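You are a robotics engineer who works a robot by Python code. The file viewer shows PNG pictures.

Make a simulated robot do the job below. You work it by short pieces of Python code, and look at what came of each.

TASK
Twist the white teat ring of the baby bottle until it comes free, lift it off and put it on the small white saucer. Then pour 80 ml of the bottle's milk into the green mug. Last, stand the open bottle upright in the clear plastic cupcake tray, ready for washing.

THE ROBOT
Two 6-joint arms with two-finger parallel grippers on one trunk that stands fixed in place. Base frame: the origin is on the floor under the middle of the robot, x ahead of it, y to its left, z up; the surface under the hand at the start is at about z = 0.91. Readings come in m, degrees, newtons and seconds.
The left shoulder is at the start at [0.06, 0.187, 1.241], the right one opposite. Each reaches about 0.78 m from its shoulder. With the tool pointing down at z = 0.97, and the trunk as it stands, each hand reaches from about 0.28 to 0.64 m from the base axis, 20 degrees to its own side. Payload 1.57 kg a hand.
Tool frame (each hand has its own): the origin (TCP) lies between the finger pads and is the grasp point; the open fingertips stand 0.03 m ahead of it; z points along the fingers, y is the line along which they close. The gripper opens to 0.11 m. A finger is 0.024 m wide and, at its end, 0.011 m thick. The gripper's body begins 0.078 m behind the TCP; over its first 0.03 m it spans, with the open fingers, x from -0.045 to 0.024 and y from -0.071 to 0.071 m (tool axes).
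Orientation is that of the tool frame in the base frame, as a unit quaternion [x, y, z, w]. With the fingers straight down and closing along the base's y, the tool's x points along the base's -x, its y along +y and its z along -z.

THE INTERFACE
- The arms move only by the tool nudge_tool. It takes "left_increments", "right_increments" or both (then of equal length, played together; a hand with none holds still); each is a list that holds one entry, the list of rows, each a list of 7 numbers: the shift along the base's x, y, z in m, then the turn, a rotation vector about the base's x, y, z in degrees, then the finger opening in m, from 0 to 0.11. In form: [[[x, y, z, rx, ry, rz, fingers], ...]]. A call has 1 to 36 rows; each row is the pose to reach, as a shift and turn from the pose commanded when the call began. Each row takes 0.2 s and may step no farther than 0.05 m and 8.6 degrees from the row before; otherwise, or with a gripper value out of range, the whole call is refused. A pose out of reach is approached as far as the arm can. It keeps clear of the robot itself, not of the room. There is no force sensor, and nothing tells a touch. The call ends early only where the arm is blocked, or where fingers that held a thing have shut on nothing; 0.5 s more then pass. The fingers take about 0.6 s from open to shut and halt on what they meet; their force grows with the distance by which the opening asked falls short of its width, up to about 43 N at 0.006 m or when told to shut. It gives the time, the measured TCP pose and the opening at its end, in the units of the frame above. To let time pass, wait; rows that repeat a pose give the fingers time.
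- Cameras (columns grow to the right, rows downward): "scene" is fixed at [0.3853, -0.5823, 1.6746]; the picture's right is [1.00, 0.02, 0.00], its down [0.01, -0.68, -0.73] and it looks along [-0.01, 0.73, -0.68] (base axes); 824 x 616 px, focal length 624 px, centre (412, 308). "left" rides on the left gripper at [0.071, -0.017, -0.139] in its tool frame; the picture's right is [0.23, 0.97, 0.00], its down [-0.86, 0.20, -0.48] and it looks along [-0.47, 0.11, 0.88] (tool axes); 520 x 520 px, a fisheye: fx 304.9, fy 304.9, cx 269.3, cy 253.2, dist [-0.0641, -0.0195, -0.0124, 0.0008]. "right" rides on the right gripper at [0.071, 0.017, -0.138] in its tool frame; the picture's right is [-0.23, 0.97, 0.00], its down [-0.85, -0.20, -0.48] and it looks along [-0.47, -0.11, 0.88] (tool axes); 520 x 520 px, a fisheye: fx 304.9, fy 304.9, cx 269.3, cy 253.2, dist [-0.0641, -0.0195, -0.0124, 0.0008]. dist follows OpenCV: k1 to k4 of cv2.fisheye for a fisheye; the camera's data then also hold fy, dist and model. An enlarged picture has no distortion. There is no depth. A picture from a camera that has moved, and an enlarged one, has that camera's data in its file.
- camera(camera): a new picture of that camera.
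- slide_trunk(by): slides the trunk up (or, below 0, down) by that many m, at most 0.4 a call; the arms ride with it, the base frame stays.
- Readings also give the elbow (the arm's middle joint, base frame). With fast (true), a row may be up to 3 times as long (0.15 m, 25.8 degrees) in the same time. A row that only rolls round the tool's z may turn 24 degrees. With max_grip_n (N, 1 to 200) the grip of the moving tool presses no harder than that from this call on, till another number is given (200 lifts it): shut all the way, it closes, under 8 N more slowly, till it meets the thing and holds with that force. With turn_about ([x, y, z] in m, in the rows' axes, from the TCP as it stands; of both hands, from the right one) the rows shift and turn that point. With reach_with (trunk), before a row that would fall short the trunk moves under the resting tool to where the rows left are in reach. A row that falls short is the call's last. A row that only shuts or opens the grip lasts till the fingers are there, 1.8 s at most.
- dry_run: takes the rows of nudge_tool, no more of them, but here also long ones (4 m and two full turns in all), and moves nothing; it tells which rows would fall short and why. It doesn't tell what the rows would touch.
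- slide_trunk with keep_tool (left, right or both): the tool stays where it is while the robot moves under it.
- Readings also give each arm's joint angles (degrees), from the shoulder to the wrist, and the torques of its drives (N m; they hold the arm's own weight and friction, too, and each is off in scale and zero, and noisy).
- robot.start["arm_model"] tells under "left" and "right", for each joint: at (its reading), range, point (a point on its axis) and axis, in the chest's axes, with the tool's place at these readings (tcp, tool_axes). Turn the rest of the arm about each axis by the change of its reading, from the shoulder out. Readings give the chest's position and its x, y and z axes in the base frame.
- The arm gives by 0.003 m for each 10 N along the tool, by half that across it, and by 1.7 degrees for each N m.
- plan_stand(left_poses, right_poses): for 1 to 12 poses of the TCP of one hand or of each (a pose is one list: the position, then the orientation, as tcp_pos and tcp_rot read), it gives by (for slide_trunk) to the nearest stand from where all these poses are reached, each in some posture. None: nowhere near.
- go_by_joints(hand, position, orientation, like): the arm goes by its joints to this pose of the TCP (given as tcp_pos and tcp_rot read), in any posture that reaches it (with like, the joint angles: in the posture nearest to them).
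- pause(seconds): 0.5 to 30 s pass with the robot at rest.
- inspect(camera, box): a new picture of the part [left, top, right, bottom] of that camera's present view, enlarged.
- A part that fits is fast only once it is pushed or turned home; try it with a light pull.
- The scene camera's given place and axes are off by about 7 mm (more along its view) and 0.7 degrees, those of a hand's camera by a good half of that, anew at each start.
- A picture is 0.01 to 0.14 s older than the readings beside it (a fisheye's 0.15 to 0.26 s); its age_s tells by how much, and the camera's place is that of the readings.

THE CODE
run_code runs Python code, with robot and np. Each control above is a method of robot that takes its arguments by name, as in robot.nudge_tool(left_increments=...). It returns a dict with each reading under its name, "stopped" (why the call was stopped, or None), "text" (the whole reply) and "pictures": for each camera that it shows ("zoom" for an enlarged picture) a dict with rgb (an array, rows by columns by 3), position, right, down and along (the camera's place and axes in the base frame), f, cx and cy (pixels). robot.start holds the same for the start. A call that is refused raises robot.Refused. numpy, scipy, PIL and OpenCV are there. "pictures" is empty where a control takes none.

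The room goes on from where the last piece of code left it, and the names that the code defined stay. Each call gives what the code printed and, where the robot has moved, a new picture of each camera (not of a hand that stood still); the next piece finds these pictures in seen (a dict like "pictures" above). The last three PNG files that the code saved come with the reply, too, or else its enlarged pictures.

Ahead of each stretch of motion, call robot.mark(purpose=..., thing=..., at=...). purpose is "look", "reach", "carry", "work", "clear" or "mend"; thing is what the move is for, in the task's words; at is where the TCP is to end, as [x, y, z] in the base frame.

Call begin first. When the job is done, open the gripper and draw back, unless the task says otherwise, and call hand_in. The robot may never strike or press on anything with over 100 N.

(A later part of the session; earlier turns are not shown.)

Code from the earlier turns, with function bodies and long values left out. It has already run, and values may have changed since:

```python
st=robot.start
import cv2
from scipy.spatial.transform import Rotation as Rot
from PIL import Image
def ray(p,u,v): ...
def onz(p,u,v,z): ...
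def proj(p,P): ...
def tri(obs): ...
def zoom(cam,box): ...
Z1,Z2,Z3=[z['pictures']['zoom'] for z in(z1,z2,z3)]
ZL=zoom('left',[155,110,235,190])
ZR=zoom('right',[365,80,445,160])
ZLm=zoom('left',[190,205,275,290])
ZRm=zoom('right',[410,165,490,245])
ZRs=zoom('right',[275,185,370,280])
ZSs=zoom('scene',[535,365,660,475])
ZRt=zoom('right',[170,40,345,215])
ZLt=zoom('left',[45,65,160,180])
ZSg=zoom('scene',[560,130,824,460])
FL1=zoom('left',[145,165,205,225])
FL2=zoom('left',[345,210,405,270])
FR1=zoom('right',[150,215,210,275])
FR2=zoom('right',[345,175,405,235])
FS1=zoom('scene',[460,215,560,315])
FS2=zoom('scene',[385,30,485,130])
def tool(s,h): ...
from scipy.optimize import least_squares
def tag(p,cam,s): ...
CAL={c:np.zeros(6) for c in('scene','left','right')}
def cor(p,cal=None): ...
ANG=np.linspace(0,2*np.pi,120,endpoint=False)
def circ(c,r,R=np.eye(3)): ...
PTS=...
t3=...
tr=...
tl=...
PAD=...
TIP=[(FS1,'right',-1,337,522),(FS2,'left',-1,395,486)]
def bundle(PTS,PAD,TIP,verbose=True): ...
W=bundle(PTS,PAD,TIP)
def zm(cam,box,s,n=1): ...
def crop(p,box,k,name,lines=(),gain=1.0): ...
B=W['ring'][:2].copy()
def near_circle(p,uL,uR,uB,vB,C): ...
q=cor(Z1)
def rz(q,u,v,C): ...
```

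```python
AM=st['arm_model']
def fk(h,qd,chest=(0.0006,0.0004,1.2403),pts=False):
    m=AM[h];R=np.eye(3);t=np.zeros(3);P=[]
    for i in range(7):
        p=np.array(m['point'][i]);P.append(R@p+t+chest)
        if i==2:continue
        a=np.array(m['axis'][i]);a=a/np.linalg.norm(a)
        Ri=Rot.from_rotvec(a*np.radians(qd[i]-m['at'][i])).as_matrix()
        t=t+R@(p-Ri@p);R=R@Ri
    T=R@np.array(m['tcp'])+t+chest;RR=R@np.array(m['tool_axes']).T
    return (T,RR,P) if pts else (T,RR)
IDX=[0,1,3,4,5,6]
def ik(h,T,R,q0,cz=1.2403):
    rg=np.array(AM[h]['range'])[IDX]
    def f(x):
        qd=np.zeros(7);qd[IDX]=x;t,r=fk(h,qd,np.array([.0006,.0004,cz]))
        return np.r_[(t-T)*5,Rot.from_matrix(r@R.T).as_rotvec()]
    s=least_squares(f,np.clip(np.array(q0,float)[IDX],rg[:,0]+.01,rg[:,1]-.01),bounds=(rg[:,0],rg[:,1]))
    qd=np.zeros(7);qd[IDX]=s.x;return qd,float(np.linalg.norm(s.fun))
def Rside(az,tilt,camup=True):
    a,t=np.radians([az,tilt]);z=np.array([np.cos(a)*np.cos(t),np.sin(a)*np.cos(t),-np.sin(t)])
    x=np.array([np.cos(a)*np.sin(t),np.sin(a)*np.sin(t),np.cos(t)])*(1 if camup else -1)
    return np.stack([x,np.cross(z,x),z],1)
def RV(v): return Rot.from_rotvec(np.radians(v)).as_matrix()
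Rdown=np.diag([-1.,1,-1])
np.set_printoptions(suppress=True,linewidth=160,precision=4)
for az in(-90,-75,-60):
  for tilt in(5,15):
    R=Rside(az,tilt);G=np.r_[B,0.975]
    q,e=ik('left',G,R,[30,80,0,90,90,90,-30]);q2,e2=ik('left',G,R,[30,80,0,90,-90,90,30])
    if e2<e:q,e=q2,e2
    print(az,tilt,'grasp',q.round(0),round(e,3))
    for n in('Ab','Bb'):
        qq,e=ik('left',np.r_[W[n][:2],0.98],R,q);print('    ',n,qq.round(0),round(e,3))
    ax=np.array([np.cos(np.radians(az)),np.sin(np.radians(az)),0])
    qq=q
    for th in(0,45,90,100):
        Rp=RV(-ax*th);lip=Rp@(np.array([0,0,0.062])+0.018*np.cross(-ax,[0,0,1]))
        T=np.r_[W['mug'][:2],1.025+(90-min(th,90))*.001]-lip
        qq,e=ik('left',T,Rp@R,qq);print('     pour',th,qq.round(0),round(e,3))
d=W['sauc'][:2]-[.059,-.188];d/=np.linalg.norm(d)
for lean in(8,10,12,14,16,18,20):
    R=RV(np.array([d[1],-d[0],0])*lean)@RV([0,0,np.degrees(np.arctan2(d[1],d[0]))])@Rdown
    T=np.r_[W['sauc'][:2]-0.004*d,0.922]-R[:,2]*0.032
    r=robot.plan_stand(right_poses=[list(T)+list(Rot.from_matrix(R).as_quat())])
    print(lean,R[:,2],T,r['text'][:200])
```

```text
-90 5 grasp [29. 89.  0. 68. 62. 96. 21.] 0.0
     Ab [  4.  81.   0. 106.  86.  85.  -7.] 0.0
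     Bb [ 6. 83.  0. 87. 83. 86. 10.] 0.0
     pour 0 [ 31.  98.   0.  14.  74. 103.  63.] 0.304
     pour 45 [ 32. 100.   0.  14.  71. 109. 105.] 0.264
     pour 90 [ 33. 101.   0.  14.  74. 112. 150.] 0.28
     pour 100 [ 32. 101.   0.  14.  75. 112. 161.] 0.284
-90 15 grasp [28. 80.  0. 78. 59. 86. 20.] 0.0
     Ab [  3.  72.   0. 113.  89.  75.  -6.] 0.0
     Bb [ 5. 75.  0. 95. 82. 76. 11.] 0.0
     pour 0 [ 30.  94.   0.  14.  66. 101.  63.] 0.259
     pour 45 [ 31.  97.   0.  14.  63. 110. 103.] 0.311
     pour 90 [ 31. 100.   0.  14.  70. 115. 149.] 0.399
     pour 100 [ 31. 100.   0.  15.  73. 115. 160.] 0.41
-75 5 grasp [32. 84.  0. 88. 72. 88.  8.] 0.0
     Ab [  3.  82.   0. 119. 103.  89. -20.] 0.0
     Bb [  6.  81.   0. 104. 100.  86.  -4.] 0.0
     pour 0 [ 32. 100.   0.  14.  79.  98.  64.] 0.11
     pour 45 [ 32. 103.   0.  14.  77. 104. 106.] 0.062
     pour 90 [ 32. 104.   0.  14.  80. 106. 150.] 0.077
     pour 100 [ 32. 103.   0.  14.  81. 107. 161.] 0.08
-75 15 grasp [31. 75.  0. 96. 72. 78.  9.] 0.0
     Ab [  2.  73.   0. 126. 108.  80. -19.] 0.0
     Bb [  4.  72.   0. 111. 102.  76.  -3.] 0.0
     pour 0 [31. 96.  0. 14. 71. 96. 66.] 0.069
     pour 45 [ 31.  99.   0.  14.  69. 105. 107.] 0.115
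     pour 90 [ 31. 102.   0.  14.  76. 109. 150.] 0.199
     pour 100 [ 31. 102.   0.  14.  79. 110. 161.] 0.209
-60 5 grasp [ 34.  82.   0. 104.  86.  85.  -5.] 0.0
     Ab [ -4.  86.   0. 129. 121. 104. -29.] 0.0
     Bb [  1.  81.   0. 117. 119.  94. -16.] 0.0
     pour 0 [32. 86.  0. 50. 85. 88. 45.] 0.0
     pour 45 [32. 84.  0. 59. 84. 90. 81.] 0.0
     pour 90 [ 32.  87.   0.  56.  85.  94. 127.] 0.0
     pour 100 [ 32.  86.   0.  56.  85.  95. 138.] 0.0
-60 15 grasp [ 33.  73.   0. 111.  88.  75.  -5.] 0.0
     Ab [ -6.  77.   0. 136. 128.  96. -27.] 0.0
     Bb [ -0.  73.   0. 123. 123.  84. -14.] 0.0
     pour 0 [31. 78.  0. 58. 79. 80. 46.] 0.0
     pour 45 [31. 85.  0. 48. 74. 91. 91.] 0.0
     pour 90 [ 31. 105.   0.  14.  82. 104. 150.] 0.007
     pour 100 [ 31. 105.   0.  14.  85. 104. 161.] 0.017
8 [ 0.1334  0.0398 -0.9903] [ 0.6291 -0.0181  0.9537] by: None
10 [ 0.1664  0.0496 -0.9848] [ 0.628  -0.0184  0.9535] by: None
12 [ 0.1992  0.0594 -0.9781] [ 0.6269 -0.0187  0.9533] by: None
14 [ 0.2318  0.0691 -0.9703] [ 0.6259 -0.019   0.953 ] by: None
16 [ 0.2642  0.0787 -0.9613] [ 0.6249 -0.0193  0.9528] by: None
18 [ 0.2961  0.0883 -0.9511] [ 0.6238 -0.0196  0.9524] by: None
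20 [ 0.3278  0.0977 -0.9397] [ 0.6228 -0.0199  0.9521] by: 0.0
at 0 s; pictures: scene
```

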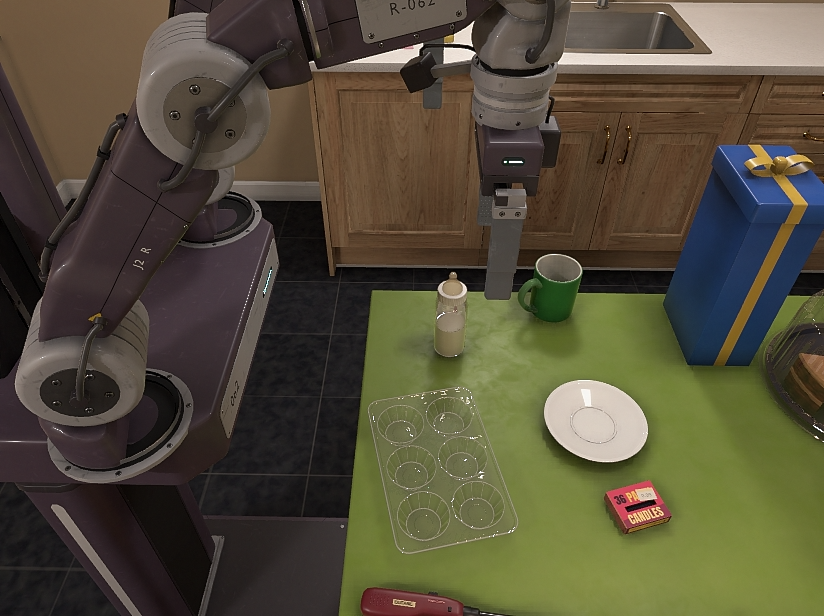

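```python
from scipy.spatial.transform import Slerp
CMD={h:[np.array(st[h+'_tcp_pos']),tool(st,h)[1],0.11] for h in('left','right')}
S=st
def ease(n,a=0.25):
    t=np.arange(1,n+1)/n;v=1/(1-a)
    return np.where(t<a,v*t*t/(2*a),np.where(t>1-a,1-v*(1-t)**2/(2*a),v*(t-a/2)))
def slerp(R0,R1,s): return Rot.from_rotvec(Rot.from_matrix(R1@R0.T).as_rotvec()*s).as_matrix()@R0
def bez(P,s):
    P=[np.array(p,float) for p in P]
    while len(P)>1:P=[a*(1-s)+b*s for a,b in zip(P,P[1:])]
    return P[0]
def line(h,T,R=None,w=None,n=6,via=(),frm=None):
    T0,R0,w0=frm or CMD[h];R=R0 if R is None else R;w=w0 if w is None else w
    return [(bez([T0,*via,T],s),slerp(R0,R,s),w0+(w-w0)*s) for s in ease(n)]
def rows(h,path):
    T0,R0,_=CMD[h]
    return [[[float(x) for x in np.r_[T-T0,np.degrees(Rot.from_matrix(R@R0.T).as_rotvec()),np.clip(w,0,.11)]] for T,R,w in path]]
def steps(h,path):
    P=[tuple(CMD[h])]+list(path)
    return round(max(np.linalg.norm(a[0]-b[0]) for a,b in zip(P,P[1:])),4),round(max(np.degrees(Rot.from_matrix(a[1]@b[1].T).magnitude()) for a,b in zip(P,P[1:])),2)
def dry(**paths):
    for h,p in paths.items():print(h,len(p),steps(h,p))
    print(robot.dry_run(**{h+'_increments':rows(h,p) for h,p in paths.items()})['text'])
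def report(hs=('left','right')):
    print('t',S['time'],'stopped',S['stopped'],'chest',S['chest position'])
    for h in hs:
        T,R=tool(S,h);print(h,T,'err mm',((T-CMD[h][0])*1000).round(1),'deg',np.degrees(Rot.from_matrix(R@CMD[h][1].T).as_rotvec()).round(2),'w',S[h+'_width'],'q',S[h+'_joint angles'],'tq',S[h+'_joint torques'])
def go(left=None,right=None,**kw):
    global S
    paths={h:p for h,p in(('left',left),('right',right)) if p}
    S=robot.nudge_tool(**{h+'_increments':rows(h,p) for h,p in paths.items()},**kw)
    for h,p in paths.items():CMD[h]=list(p[-1])
    if S['stopped']:print(S['text'])
    report();return S
RL=Rside(-62,12);GL=np.r_[B,0.970]
preL=GL-0.085*RL[:,2]
pl=line('left',preL,RL,0.09,22,via=[preL-0.10*RL[:,2]+[0,0,0.04]])
PSI=-120
pr=line('right',np.r_[B,1.135],RV([0,0,PSI])@Rdown,0.075,22,via=[np.r_[B[0],B[1]-0.02,1.27]])
q=st['left_joint angles']
for T,R,w in pl[1::4]:
    q,e=ik('left',T,R,q);print(T,q.round(0),round(e,3))
dry(left=pl,right=pr)
```

```text
[0.386  0.2666 1.3244] [ 15.  13.   0.  72.   1.  96. -12.] 0.0
[0.373  0.2756 1.2322] [25. 19.  0. 87. 12. 87. -8.] 0.0
[0.3645 0.2754 1.1274] [36. 36.  0. 95. 27. 81. -4.] 0.0
[0.3669 0.2604 1.0494] [44. 54.  0. 97. 43. 78. -0.] 0.0
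[0.3793 0.2325 1.0002] [ 48.  69.   0. 101.  61.  78.   2.] 0.0
[0.3866 0.2182 0.9877] [ 48.  74.   0. 105.  70.  78.   1.] 0.0
left 22 (np.float64(0.03), np.float64(8.04))
right 22 (np.float64(0.0217), np.float64(7.28))
every row is in reach
at 0 s; pictures: scene
```

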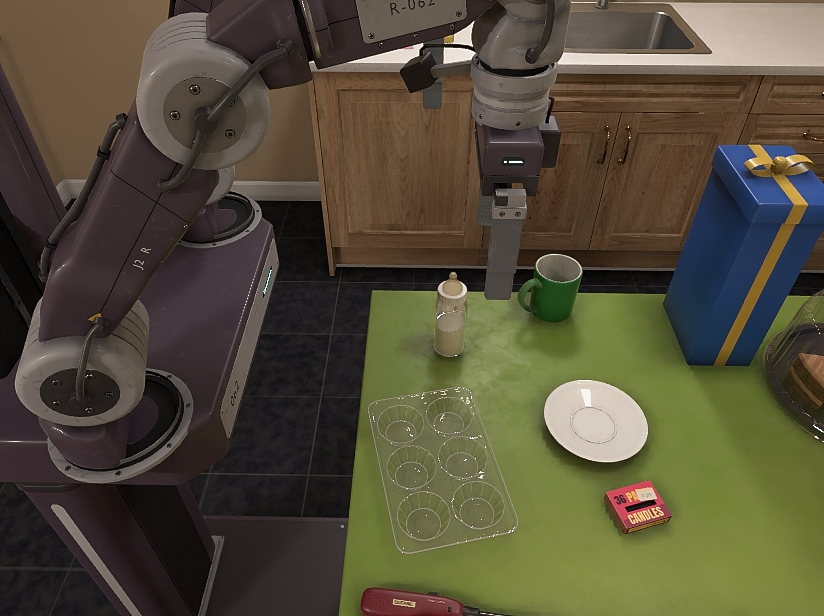

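```python
from scipy.spatial.distance import cdist
def box(lo,hi,d=0.008):
    g=np.meshgrid(*[np.linspace(a,b,max(2,int((b-a)/d)+1)) for a,b in zip(lo,hi)]);return np.stack([x.ravel() for x in g],1)
def handpts(h,T,R,w):
    cy=-.017 if h=='left' else .017
    P=[box([-.012,w/2,-.005],[.012,w/2+.012,.03]),box([-.012,-w/2-.012,-.005],[.012,-w/2,.03]),box([-.013,w/2,-.078],[.013,w/2+.02,-.005]),box([-.013,-w/2-.02,-.078],[.013,-w/2,-.005]),
       box([-.045,-.071,-.125],[.026,.071,-.078],.012),box([.055,cy-.02,-.172],[.102,cy+.02,-.128],.012)]
    P+=[circ([0,0,z],.043)[::8] for z in np.arange(-.29,-.12,.02)]
    return np.vstack(P)@R.T+T
def cyl(P,c,r,top):
    return float(np.min(np.hypot(np.maximum(np.linalg.norm(P[:,:2]-c[:2],axis=1)-r,0),np.maximum(P[:,2]-top,0))))
for a,b in list(zip(pl,pr))[1::2]:
    A=handpts('left',*a);Bp=handpts('right',*b)
    print(round(cdist(A,Bp).min(),3),'bottle',round(cyl(A,B,.027,1.075),3),'mug',round(cyl(A,W['mug'],.08,1.01),3),'zmin',A[:,2].min().round(3))
```

```text
0.192 bottle 0.224 mug 0.315 zmin 1.292
0.176 bottle 0.193 mug 0.286 zmin 1.25
0.163 bottle 0.148 mug 0.243 zmin 1.186
0.152 bottle 0.104 mug 0.2 zmin 1.125
0.151 bottle 0.072 mug 0.161 zmin 1.074
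0.155 bottle 0.053 mug 0.13 zmin 1.034
0.156 bottle 0.05 mug 0.106 zmin 1.004
0.149 bottle 0.05 mug 0.093 zmin 0.984
0.136 bottle 0.045 mug 0.087 zmin 0.971
0.119 bottle 0.042 mug 0.082 zmin 0.962
0.113 bottle 0.041 mug 0.081 zmin 0.96
at 0 s; pictures: none, as the robot has not moved
```

```python
robot.mark(purpose='reach',thing='baby bottle',at=[float(x) for x in GL])
go(left=pl,right=pr)
def zat(cam,P,half,n=1):
    p=tag(robot.camera(camera=cam)['pictures'][cam],cam,S);u,v=proj(cor(p),P)[0];H,Wd=p['rgb'].shape[:2]
    u=np.clip(u,half,Wd-half);v=np.clip(v,half,H-half)
    return zm(cam,[int(round(x)) for x in(u-half,v-half,u+half,v+half)],S,n)
L1=zat('left',np.r_[B,0.99],130);R1=zat('right',W['ring'],55);L1b=zat('left',np.r_[B,0.95],70)
crop(L1,[0,0,520,520],2,'a.png',[circ(W['ring'],.0158),circ(np.r_[B,.911],.026)])
crop(R1,[0,0,520,520],2,'b.png',[circ(W['ring'],.0158)])
crop(L1b,[0,0,520,520],2,'c.png');
```

```text
t 5.7 stopped None chest [0.0013, 0.0016, 1.2408]
left [0.385  0.2173 0.989 ] err mm [-1.6 -0.9  1.3] deg [ 0.07 -0.01 -0.07] w 0.092 q [48.1, 73.0, 0.0, 106.2, 69.6, 78.1, 0.6] tq [0.06, -12.06, -0.29, -0.24, -0.02, 1.42, -0.01]
right [0.4249 0.1426 1.1349] err mm [-0.8 -2.2 -0.1] deg [-0.03  0.51  0.16] w 0.0764 q [-42.1, 48.9, 0.0, 53.8, 0.2, 77.5, 162.0] tq [0.12, -14.83, -0.44, -4.47, -0.01, 0.14, 0.13]
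at 6 s; pictures: scene, right, left, a.png, b.png, c.png
```

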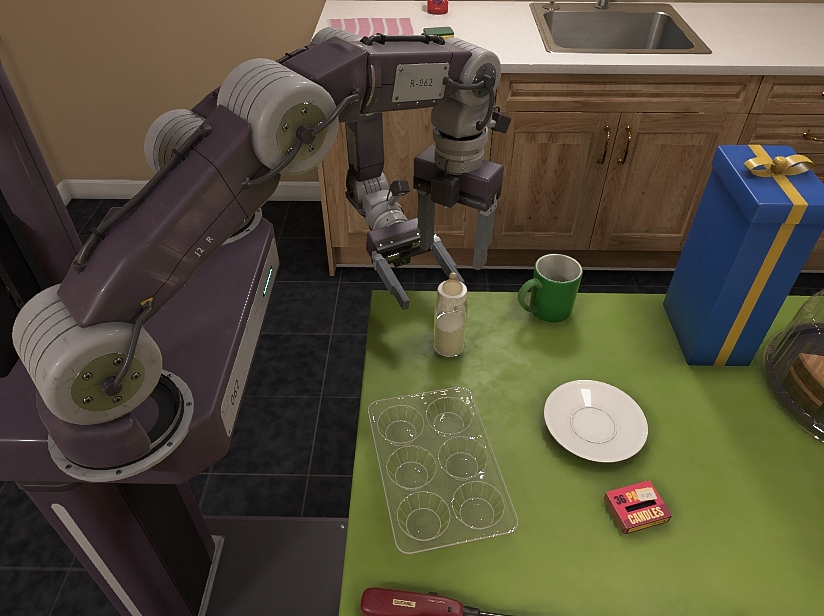

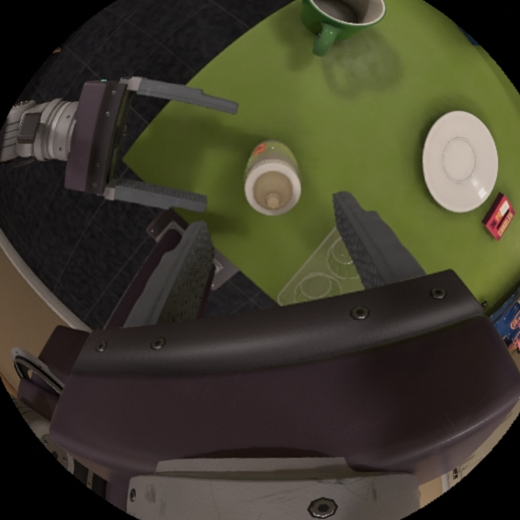

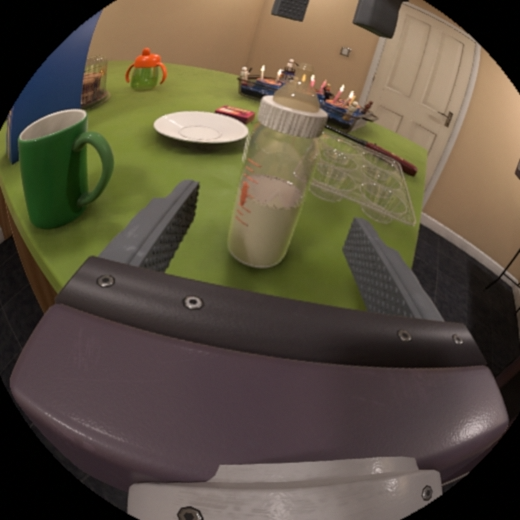

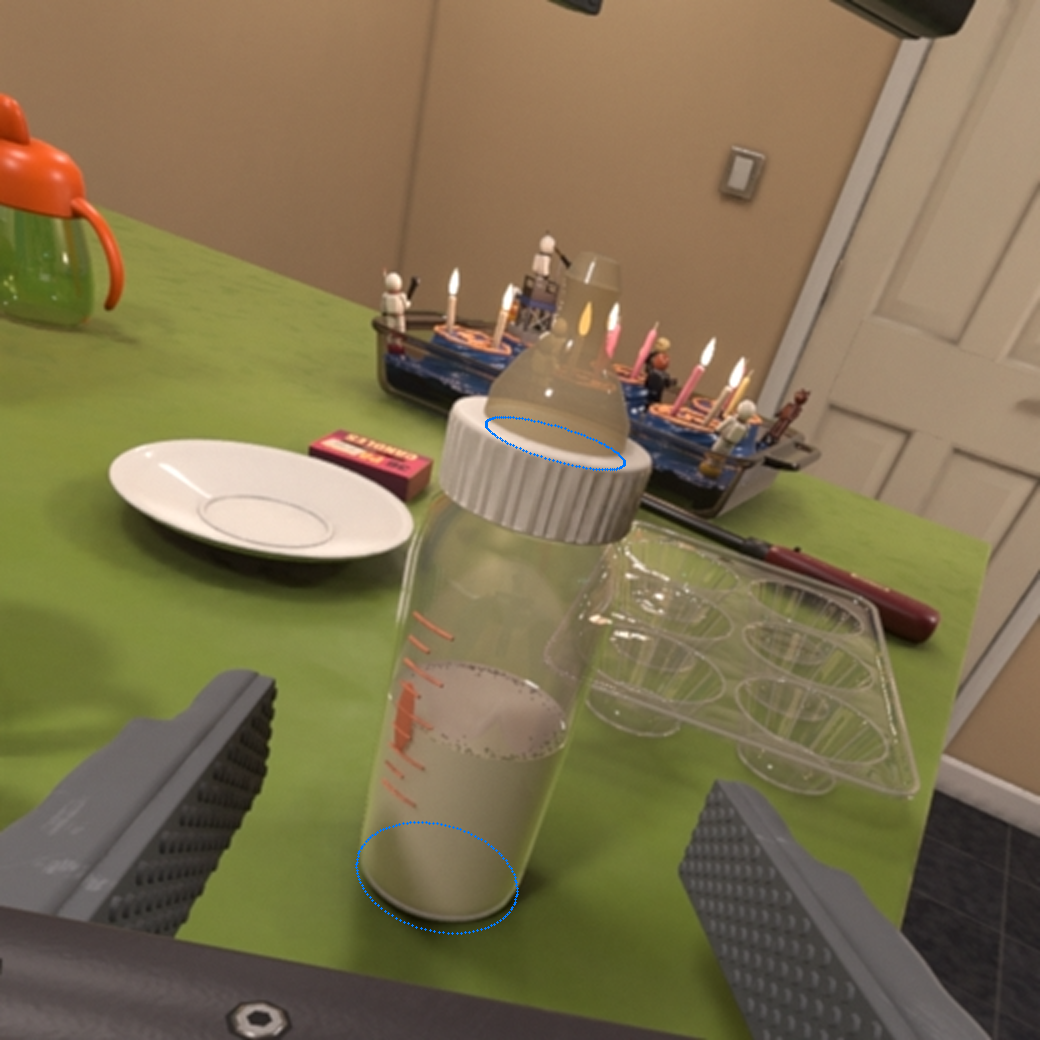

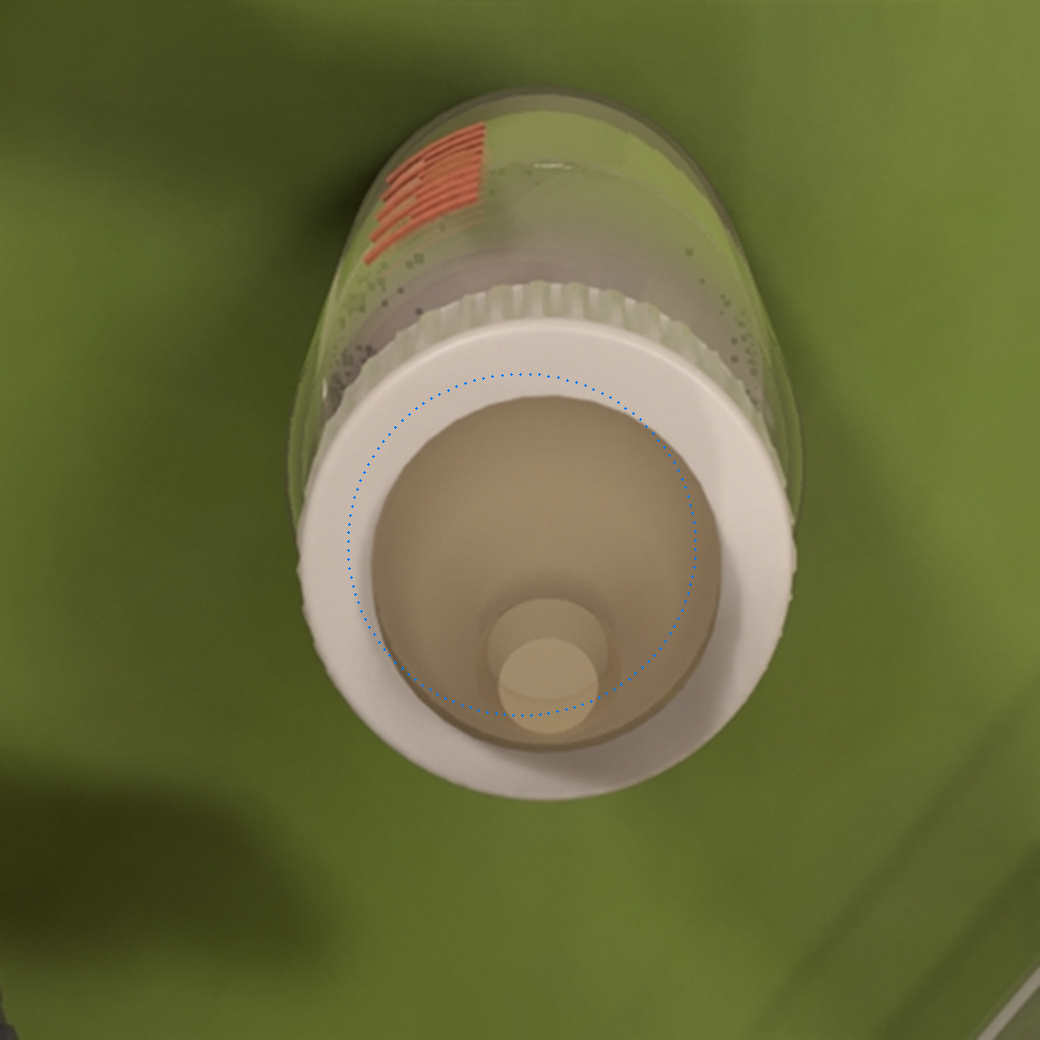

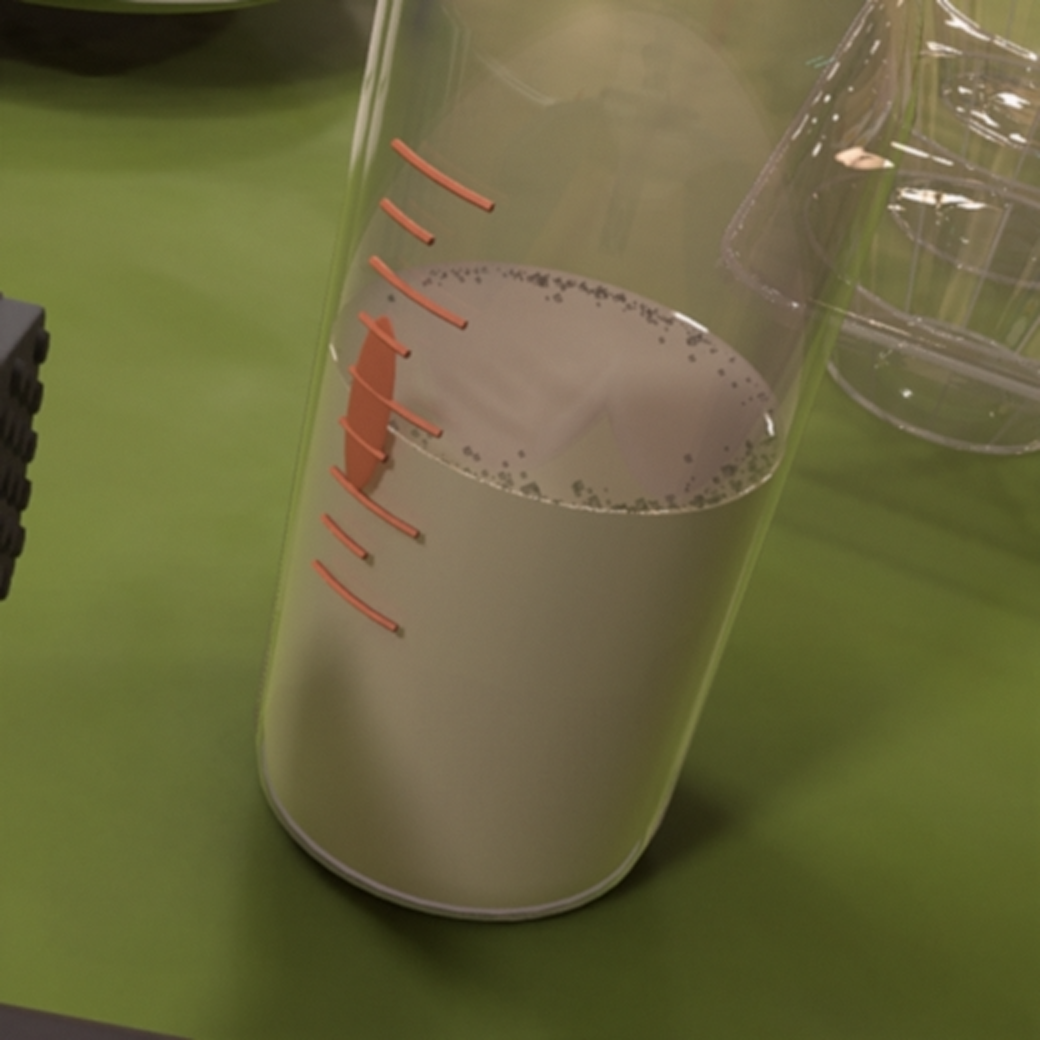

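```python
S1=S
def padpt(s,h,sx,sy):
    t,R=tool(s,h);return t+R@np.array([sx*.0119,sy*(s[h+'_width']/2+.001),.0294])
def grid(ps,name,cols=2):
    ims=[p['rgb'] if isinstance(p,dict) else p for p in ps]
    while len(ims)%cols:ims.append(ims[0]*0)
    Image.fromarray(np.vstack([np.hstack(ims[i:i+cols]) for i in range(0,len(ims),cols)])).save(name)
R1s=zat('right',W['sauc'],58);R1f=zat('right',(padpt(S,'left',1,1)+padpt(S,'left',1,-1))/2,62);L1t=zat('left',(W['Ab']+W['Bb'])/2,55);L1m=zat('left',W['mug']-[0,0,.04],70)
grid([R1s,R1f,L1t,L1m],'a.png')
S1f=zat('scene',np.array([.41,.17,1.03]),58)
Image.fromarray(S1f['rgb']).save('b.png')
L1r=zat('left',W['ring'],55);crop(L1r,[0,0,520,520],2,'c.png')
for h in('left','right'):
  for sy in(-1,1):
    for sx in(-1,1):print(h,sx,sy,proj(cor(S1f),padpt(S,h,sx,sy)).round(0),proj(cor(R1f),padpt(S,h,sx,sy)).round(0))
```

```text
left -1 -1 [[494. 355.]] [[329. 101.]]
left 1 -1 [[505. 309.]] [[336. 111.]]
left -1 1 [[232. 445.]] [[245. 423.]]
left 1 1 [[239. 399.]] [[246. 453.]]
right -1 -1 [[331. 143.]] [[285. 618.]]
right 1 -1 [[373. 100.]] [[245. 503.]]
right -1 1 [[581. 236.]] [[697. 536.]]
right 1 1 [[620. 190.]] [[682. 411.]]
at 6 s; pictures: a.png, b.png, c.png
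```

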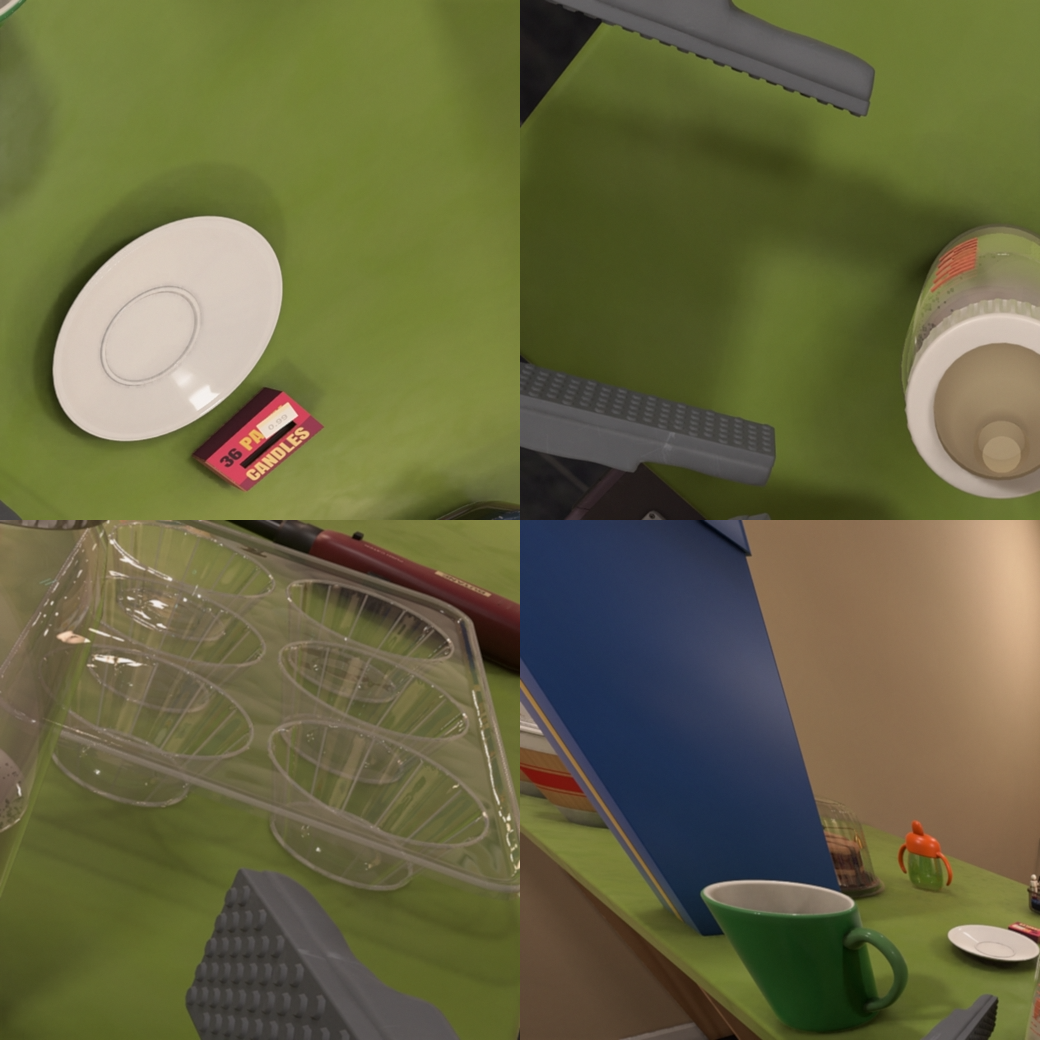

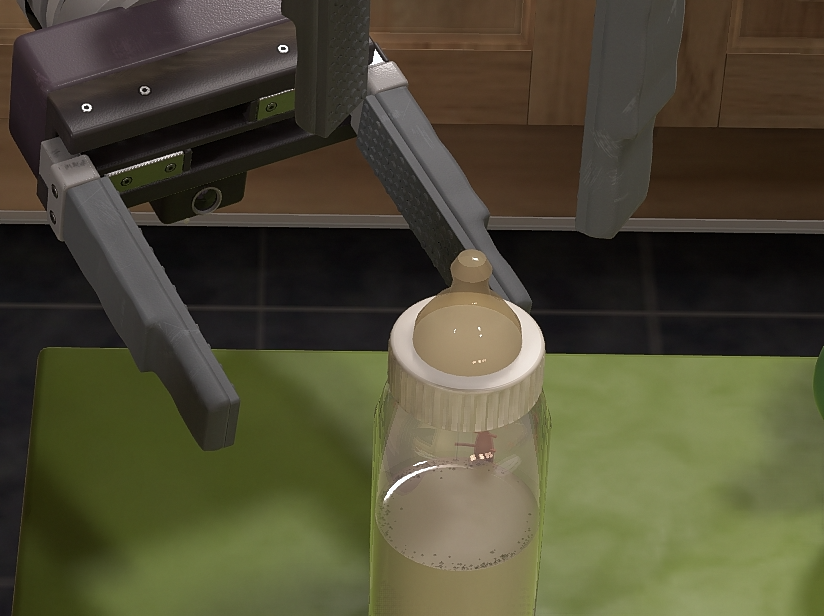

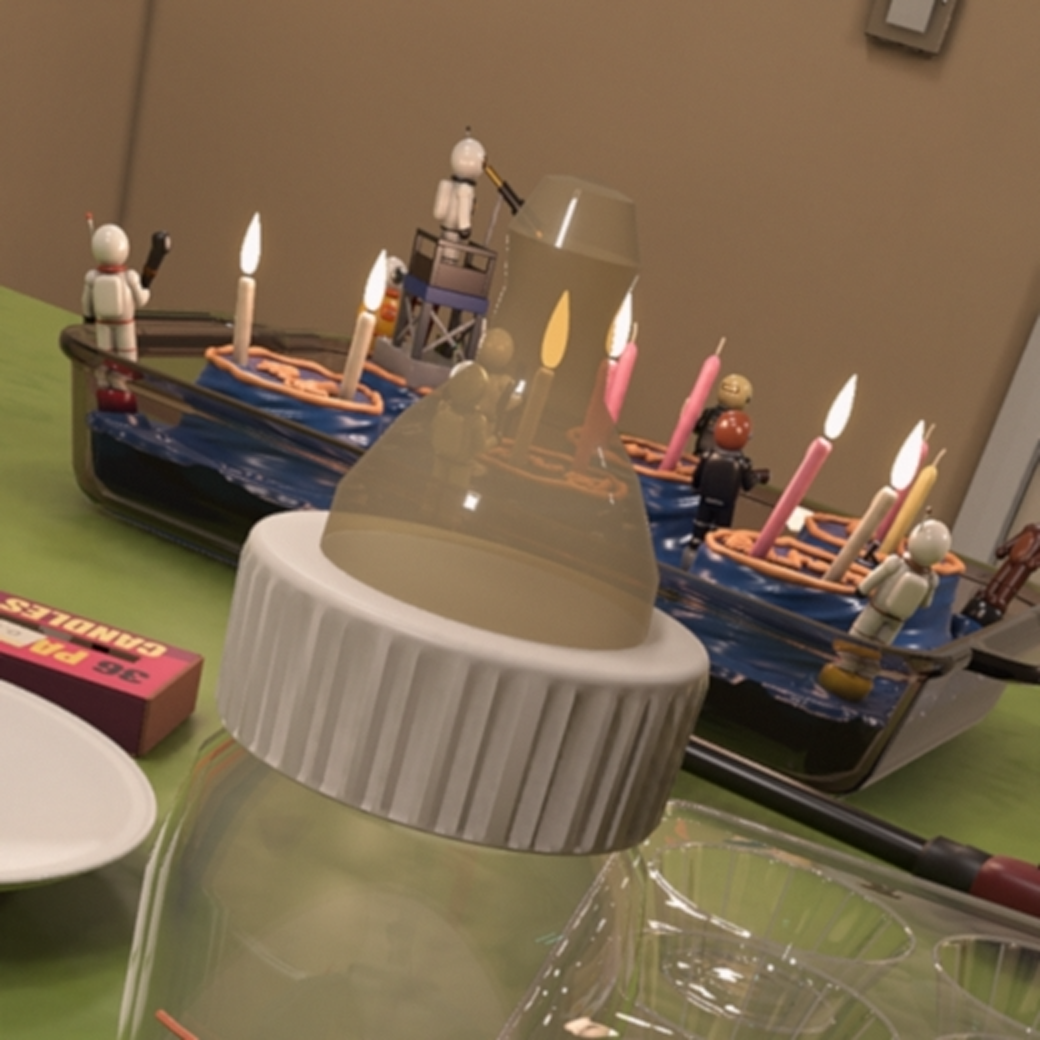

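```python
PN={}
def pkey(s,h): return (h,tuple(s[h+'_tcp_pos']))
def toolc(s,h,pn=None):
    t,R=tool(s,h);e=(PN if pn is None else pn).get(pkey(s,h),np.zeros(6))
    return t+e[:3],Rot.from_rotvec(e[3:]).as_matrix()@R
def cor(p,cal=None,pn=None):
    e=(cal or CAL)[p['cam']];q=dict(p)
    Rr=Rot.from_rotvec(p['Rm']@e[3:]).as_matrix();pos=np.array(p['position'])+p['Rm']@e[:3]
    if p['cam']!='scene':
        n=(PN if pn is None else pn).get(pkey(p['s'],p['cam']))
        if n is not None:
            t=np.array(p['s'][p['cam']+'_tcp_pos']);Rn=Rot.from_rotvec(n[3:]).as_matrix();pos=t+n[:3]+Rn@(pos-t);Rr=Rn@Rr
    q['position']=pos
    for k in('right','down','along'):q[k]=Rr@np.array(p[k])
    return q
def bundle(PTS,PAD,TIP,verbose=True):
    names=list(PTS);cams=list(CAL)
    keys=sorted({pkey(o[0]['s'],o[0]['cam']) for n in names for o in PTS[n][1] if o[0]['cam']!='scene'}|{pkey(o[0]['s'],o[1]) for o in PAD})
    N=22+3*len(names)
    x0=np.concatenate([np.concatenate([CAL[c] for c in cams]),[.0119,.001,.0294,.009]]+[tri([(cor(p),u,v) for p,u,v in PTS[n][1]])[0] for n in names]+[np.zeros(6*len(keys))])
    def res(x,show=False):
        cal={c:x[6*i:6*i+6] for i,c in enumerate(cams)};px,py,pz,ty=x[18:22];r=[]
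        pn={k:x[N+6*i:N+6*i+6] for i,k in enumerate(keys)};cache={}
        def C(p):
            if id(p) not in cache:cache[id(p)]=cor(p,cal,pn)
            return cache[id(p)]
        for k in keys:r+=list(pn[k]/np.array([.0005]*3+[.002]*3))
        r+=list(cal['scene']/np.array([.004,.004,.007,.007,.007,.007]))
        for c in('left','right'):r+=list(cal[c]/np.array([.0025,.0025,.003,.0045,.0045,.0045]))
        r+=[(px-.0118)/.0005,(py-.0006)/.0007,(pz-.0295)/.0007,(ty-.009)/.002]
        for i,n in enumerate(names):
            P=x[22+3*i:25+3*i];rad,obs=PTS[n];rr=[]
            for p,u,v in obs:
                q=C(p)
                if rad: uv=proj(q,circ(P,rad));uv=(uv.min(0)+uv.max(0))/2
                else: uv=proj(q,P)[0]
                d=np.linalg.norm(P-q['position']);sg=np.hypot(1.0,0.0004*q['f']/d)
                r+=list((uv-[u,v])/sg);rr+=list((uv-[u,v])*d/q['f']*1000)
            if show:print(n,P.round(4),np.round(rr,1))
        for p,h,sx,sy,u,v,sg in PAD:
            t,R=toolc(p['s'],h,pn);P=t+R@np.array([sx*px,sy*(p['s'][h+'_width']/2+py),pz]);q=C(p)
            e=(proj(q,P)[0]-[u,v])*np.linalg.norm(P-q['position'])/q['f'];r+=list(e/sg)
            if show:print('pad',h,p['cam'],(e*1000).round(1),end='; ')
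        for p,h,sy,u,v in TIP:
            t,R=toolc(p['s'],h,pn);P=t+R@np.array([0,sy*(p['s'][h+'_width']/2+ty),.03]);q=C(p)
            e=(proj(q,P)[0]-[u,v])*np.linalg.norm(P-q['position'])/q['f'];r+=list(e/.001)
            if show:print('tip',h,(e*1000).round(1))
        return np.array(r)
    s=least_squares(res,x0,x_scale=1e-3,loss='soft_l1',f_scale=2.5,max_nfev=15)
    if verbose:res(s.x,True)
    for i,c in enumerate(cams):CAL[c]=s.x[6*i:6*i+6];print(c,(CAL[c][:3]*1000).round(1),np.degrees(CAL[c][3:]).round(2))
    for i,k in enumerate(keys):PN[k]=s.x[N+6*i:N+6*i+6];print(k,(PN[k][:3]*1000).round(1),np.degrees(PN[k][3:]).round(2))
    print(s.x[18:22])
    return {n:s.x[22+3*i:25+3*i] for i,n in enumerate(names)}
PTS['ring']=(0.0157,[(Z1,411.6,171),(ZL,233.5,322),(ZR,280,293),(L1r,242.5,295),(R1,273.5,284)])
PTS['teat']=(0.006,[(Z1,416.2,91.8),(ZL,208,341),(ZR,322,293),(L1r,287,123.5),(R1,274,328)])
PTS['sauc'][1].extend([(R1s,151,336),(L1,132.7,260.5)]);PTS['saucrim'][1].extend([(R1s,168,328.5),(L1,130.5,249.5)])
PTS['mug'][1].append((L1m,259,379.5))
PTS['At'][1].append((L1t,378.5,262.5));PTS['Ct'][1].append((L1t,373.5,172));PTS['Et'][1].append((L1t,370.5,99.5))
PAD+=[(R1f,'left',1,-1,345,116,.0006),(R1f,'left',-1,1,254,426,.0006),(R1f,'left',1,1,255,456,.0006),(S1f,'left',1,1,240,400,.0006),(S1f,'left',-1,1,233,445,.0006),(S1f,'right',-1,-1,326,138,.0006),(S1f,'right',-1,1,576,231,.0006)]
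W=bundle(PTS,PAD,TIP)
```

```text
ring [0.4259 0.1437 1.0408] [-0.1 -0.3 -0.2 -0.1 -0.3 -0.   0.3  0.1  0.1 -0.6]
teat [0.426  0.1439 1.0673] [-0.  -0.  -0.3  0.3  0.8  0.3  0.3  0.4  0.   0.2]
mug [0.6104 0.2411 1.0064] [ 0.3 -0.1 -0.  -0.4  0.1 -0.  -0.  -0.1]
sauc [ 0.6367 -0.0169  0.917 ] [ 0.1 -0.1 -0.  -0.1  0.   0.1  0.1  0.2]
saucrim [ 0.6365 -0.0171  0.9306] [-0.   0.1  0.1 -0.2  0.4 -0.2  0.2 -0.2]
Ab [ 0.3504 -0.0342  0.914 ] [ 0.2  0.2  0.8 -0.4 -0.9  0.1]
At [ 0.3504 -0.0352  0.9337] [ 0.2 -0.9 -1.   0.7 -1.4  0.2  0.1  0.6]
Bb [ 0.4213 -0.0179  0.9152] [ 0.5  0.1  0.2 -1.2 -0.5  0.1]
Bt [ 0.4212 -0.0181  0.9322] [ 0.2 -0.3 -1.2 -0.   1.1 -0.3]
Cb [ 0.3675 -0.1064  0.914 ] [-0.2 -0.   0.1  0.4 -0.   0.1]
Ct [ 0.3673 -0.1067  0.9334] [-0.   0.  -0.1  0.   0.3  0.5  0.1 -0. ]
Db [ 0.4384 -0.0899  0.9144] [ 0.1 -0.  -0.1 -0.3  0.   0.2]
Dt [ 0.4385 -0.0901  0.9336] [ 0.1 -0.1 -0.4  0.   0.5 -0.4]
Eb [ 0.3846 -0.1789  0.9142] [-0.2 -0.2 -1.   0.6  1.1  0.1]
Et [ 0.3846 -0.1781  0.9341] [-0.2  0.2  0.7 -0.1 -0.1  0.3 -0.  -0.2]
Fb [ 0.4555 -0.162   0.914 ] [-0.1 -0.  -0.2  0.5  0.4 -0.4]
Ft [ 0.4555 -0.1617  0.9348] [-0.1  0.   0.1  0.3  0.  -0.1]
pad left left [-0.5  0. ]; pad left left [-0.  -0.6]; pad left left [ 0.1 -0.4]; pad left left [-0.1 -0.4]; pad right right [0.3 0. ]; pad right right [0.5 0.2]; pad right right [-0.2  0.1]; pad right right [ 0.1 -0.4]; pad right scene [0.2 0.3]; pad left right [-0.2  0.3]; pad left right [-0.4 -0.2]; pad left right [-0.4 -0.1]; pad left scene [-0.7  0.3]; pad left scene [-0.6  0.4]; pad right scene [0.5 0.4]; pad right scene [0.2 0.2]; tip right [-0.   0.2]
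tip left [-0.9 -0.1]
scene [-5.8  0.9 -3.2] [ 0.1  -0.26 -0.08]
left [-5.4 -1.9  2.9] [-0.08 -0.32 -0.02]
right [-1.8  0.  -0.5] [ 0.3   0.27 -0.56]
('left', (0.385, 0.2173, 0.989)) [ 0.  -0.4 -0.5] [ 0.08 -0.03 -0.12]
('left', (0.388, 0.2649, 1.337)) [ 0.4 -0.5 -0.1] [-0.08 -0.01  0.09]
('right', (0.4249, 0.1426, 1.1349)) [-0.5  1.3  0.3] [ 0.09  0.   -0.  ]
('right', (0.4512, -0.0795, 1.3071)) [ 0.1 -0.   0.3] [-0.04 -0.    0.05]
[0.0118 0.0008 0.0294 0.0085]
at 6 s; pictures: none, as the robot has not moved
```

```python
B=np.array([0.42595,0.1438])
def fitc(obs,c0,r0,fixxy=False,fixr=False):
    def un(x):
        c=np.array(x[:3]);r=x[3]
        return c,r
    def f(x):
        c,r=un(x);out=[]
        for p,uvs in obs:
            q=cor(p);A=np.linspace(0,2*np.pi,720,endpoint=False)
            E=proj(q,c+r*np.stack([np.cos(A),np.sin(A),0*A],1));d=np.linalg.norm(c-q['position'])/q['f']
            for uv in uvs:
                i=np.argmin(np.linalg.norm(E-uv,axis=1));t=E[(i+1)%720]-E[i-1];t/=np.linalg.norm(t)
                out.append(((uv[0]-E[i,0])*t[1]-(uv[1]-E[i,1])*t[0])*d*1000)
        out+=list((c[:2]-c0[:2])*(1e5 if fixxy else 50))+[(r-r0)*(1e5 if fixr else 0)]
        return np.array(out)
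    s=least_squares(f,np.r_[c0,r0],x_scale=1e-3,diff_step=1e-6)
    return s.x.round(5),round(float(np.sqrt(np.mean(s.fun**2))),2)
a=lambda L,k=1,o=(0,0):np.array(L,float)/k+o
print('milk top',fitc([(L1b,a([(331,340),(340,375),(400,437),(500,487),(630,512),(720,502),(770,472),(776,410),(700,325),(600,281),(490,263)],2)),(Z1,a([(162,250),(200,355),(350,462),(540,501),(750,457),(865,345),(882,250)],4,(270,300)))],np.r_[B,.97],.025))
print('milk bottom',fitc([(L1b,a([(272,800),(320,851),(400,894),(500,910),(590,891),(632,855)],2)),(Z1,a([(160,855),(220,960),(350,1037),(510,1062),(680,1024),(790,935)],4,(270,300)))],np.r_[B,.915],.024))
print('base',fitc([(L1b,a([(268,805),(315,857),(400,903),(500,921),(592,901),(640,858)],2)),(Z1,a([(150,865),(215,977),(350,1054),(510,1080),(685,1042),(800,948)],4,(270,300)))],np.r_[B,.913],.025))
print('ring bottom',fitc([(L1r,a([(222,720),(280,775),(380,821),(480,848),(570,855),(645,838)],2)),(Z1,a([(240,745),(330,825),(450,872),(570,887),(700,868),(800,828),(875,755)],4,(270,50)))],np.r_[B,1.024],.023))
def oncyl(p,u,v,C,r):
    o,d=ray(cor(p),u,v);oc=o[:2]-C;A=d[:2]@d[:2];b=oc@d[:2];t=(-b-np.sqrt(b*b-A*(oc@oc-r*r)))/A;return o+t*d
print('marks',[oncyl(L1b,u/2,v/2,B,.0268)[2].round(4) for u,v in[(492,207),(465,324),(440,433),(417,534),(397,628)]])
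for p,L in[(L1b,[(257,740),(685,760),(322,350),(790,470),(375,0),(890,190)]),(L1r,[(118,1035),(140,900),(157,835),(200,745),(222,727),(640,870)])]:
    print([rz(cor(p),u/2,v/2,B) for u,v in L])
print('handle',tri([(cor(Z2),238,370),(cor(ZLm),200,75),(cor(L1m),387,450)]))
```

```text
milk top (array([0.4264, 0.1434, 0.9706, 0.0249]), 0.33)
milk bottom (array([0.4263, 0.1436, 0.9137, 0.0244]), 0.36)
base (array([0.4262, 0.1434, 0.9127, 0.025 ]), 0.27)
ring bottom (array([0.4261, 0.1436, 1.0248, 0.0225]), 0.25)
marks [np.float64(0.9992), np.float64(0.9873), np.float64(0.9753), np.float64(0.9633), np.float64(0.9513)]
[(-0.0258, 0.9136), (0.0257, 0.9278), (-0.0263, 0.9686), (0.0259, 0.9695), (-0.0271, 1.0065), (0.0259, 1.0021)]
[(-0.0267, 0.9895), (-0.0268, 1.0046), (-0.0263, 1.0114), (-0.0237, 1.0209), (-0.0219, 1.0229), (0.0221, 1.0208)]
handle (array([0.5413, 0.2071, 0.9697]), [0.0024, 0.0026, 0.0027])
at 6 s; pictures: none, as the robot has not moved
```

```python
GL=np.r_[B+[0.0006,0.0004],0.970]
pl=line('left',GL,RL,0.075,7);pl+= [(GL,RL,0.0)]*2
GR=np.r_[B+[0.0004,0.0005],1.0562]
pr=line('right',GR,None,0.064,7);pr+=[pr[-1]]*2
robot.mark(purpose='reach',thing='baby bottle',at=[float(x) for x in GL])
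go(left=pl,right=pr,max_grip_n=40)
S2=S
L2=zat('left',W['ring']-[0,0,.012],85);R2=zat('right',W['ring'],85);Z2b=zat('scene',np.r_[B,1.0],55)
crop(L2,[0,0,520,520],2,'a.png',[circ(W['ring'],.0157)])
t,R=tool(S,'right')
crop(R2,[0,0,520,520],2,'b.png',[circ(t+R[:,2]*(t[2]-W['ring'][2]),.0157)])
crop(Z2b,[150,0,670,616],2,'c.png',[circ(W['ring'],.0157),circ(np.r_[B,.9127],.025)]);
```

```text
t 8.5 stopped None chest [0.0018, 0.0015, 1.2408]
left [0.4265 0.1425 0.9694] err mm [-0.  -1.7 -0.6] deg [0.05 0.09 0.05] w 0.0513 q [32.9, 76.5, 0.0, 107.7, 86.1, 77.5, -4.3] tq [-0.13, -11.81, 0.14, 0.11, -0.09, 1.54, 0.04]
right [0.4235 0.1426 1.0577] err mm [-2.9 -1.7  1.5] deg [0.03 0.41 0.16] w 0.0636 q [-42.2, 53.5, 0.0, 63.0, 0.2, 63.7, 162.0] tq [0.03, -15.59, -0.43, -3.99, -0.01, 0.07, 0.14]
at 9 s; pictures: scene, right, left, a.png, b.png, c.png
```

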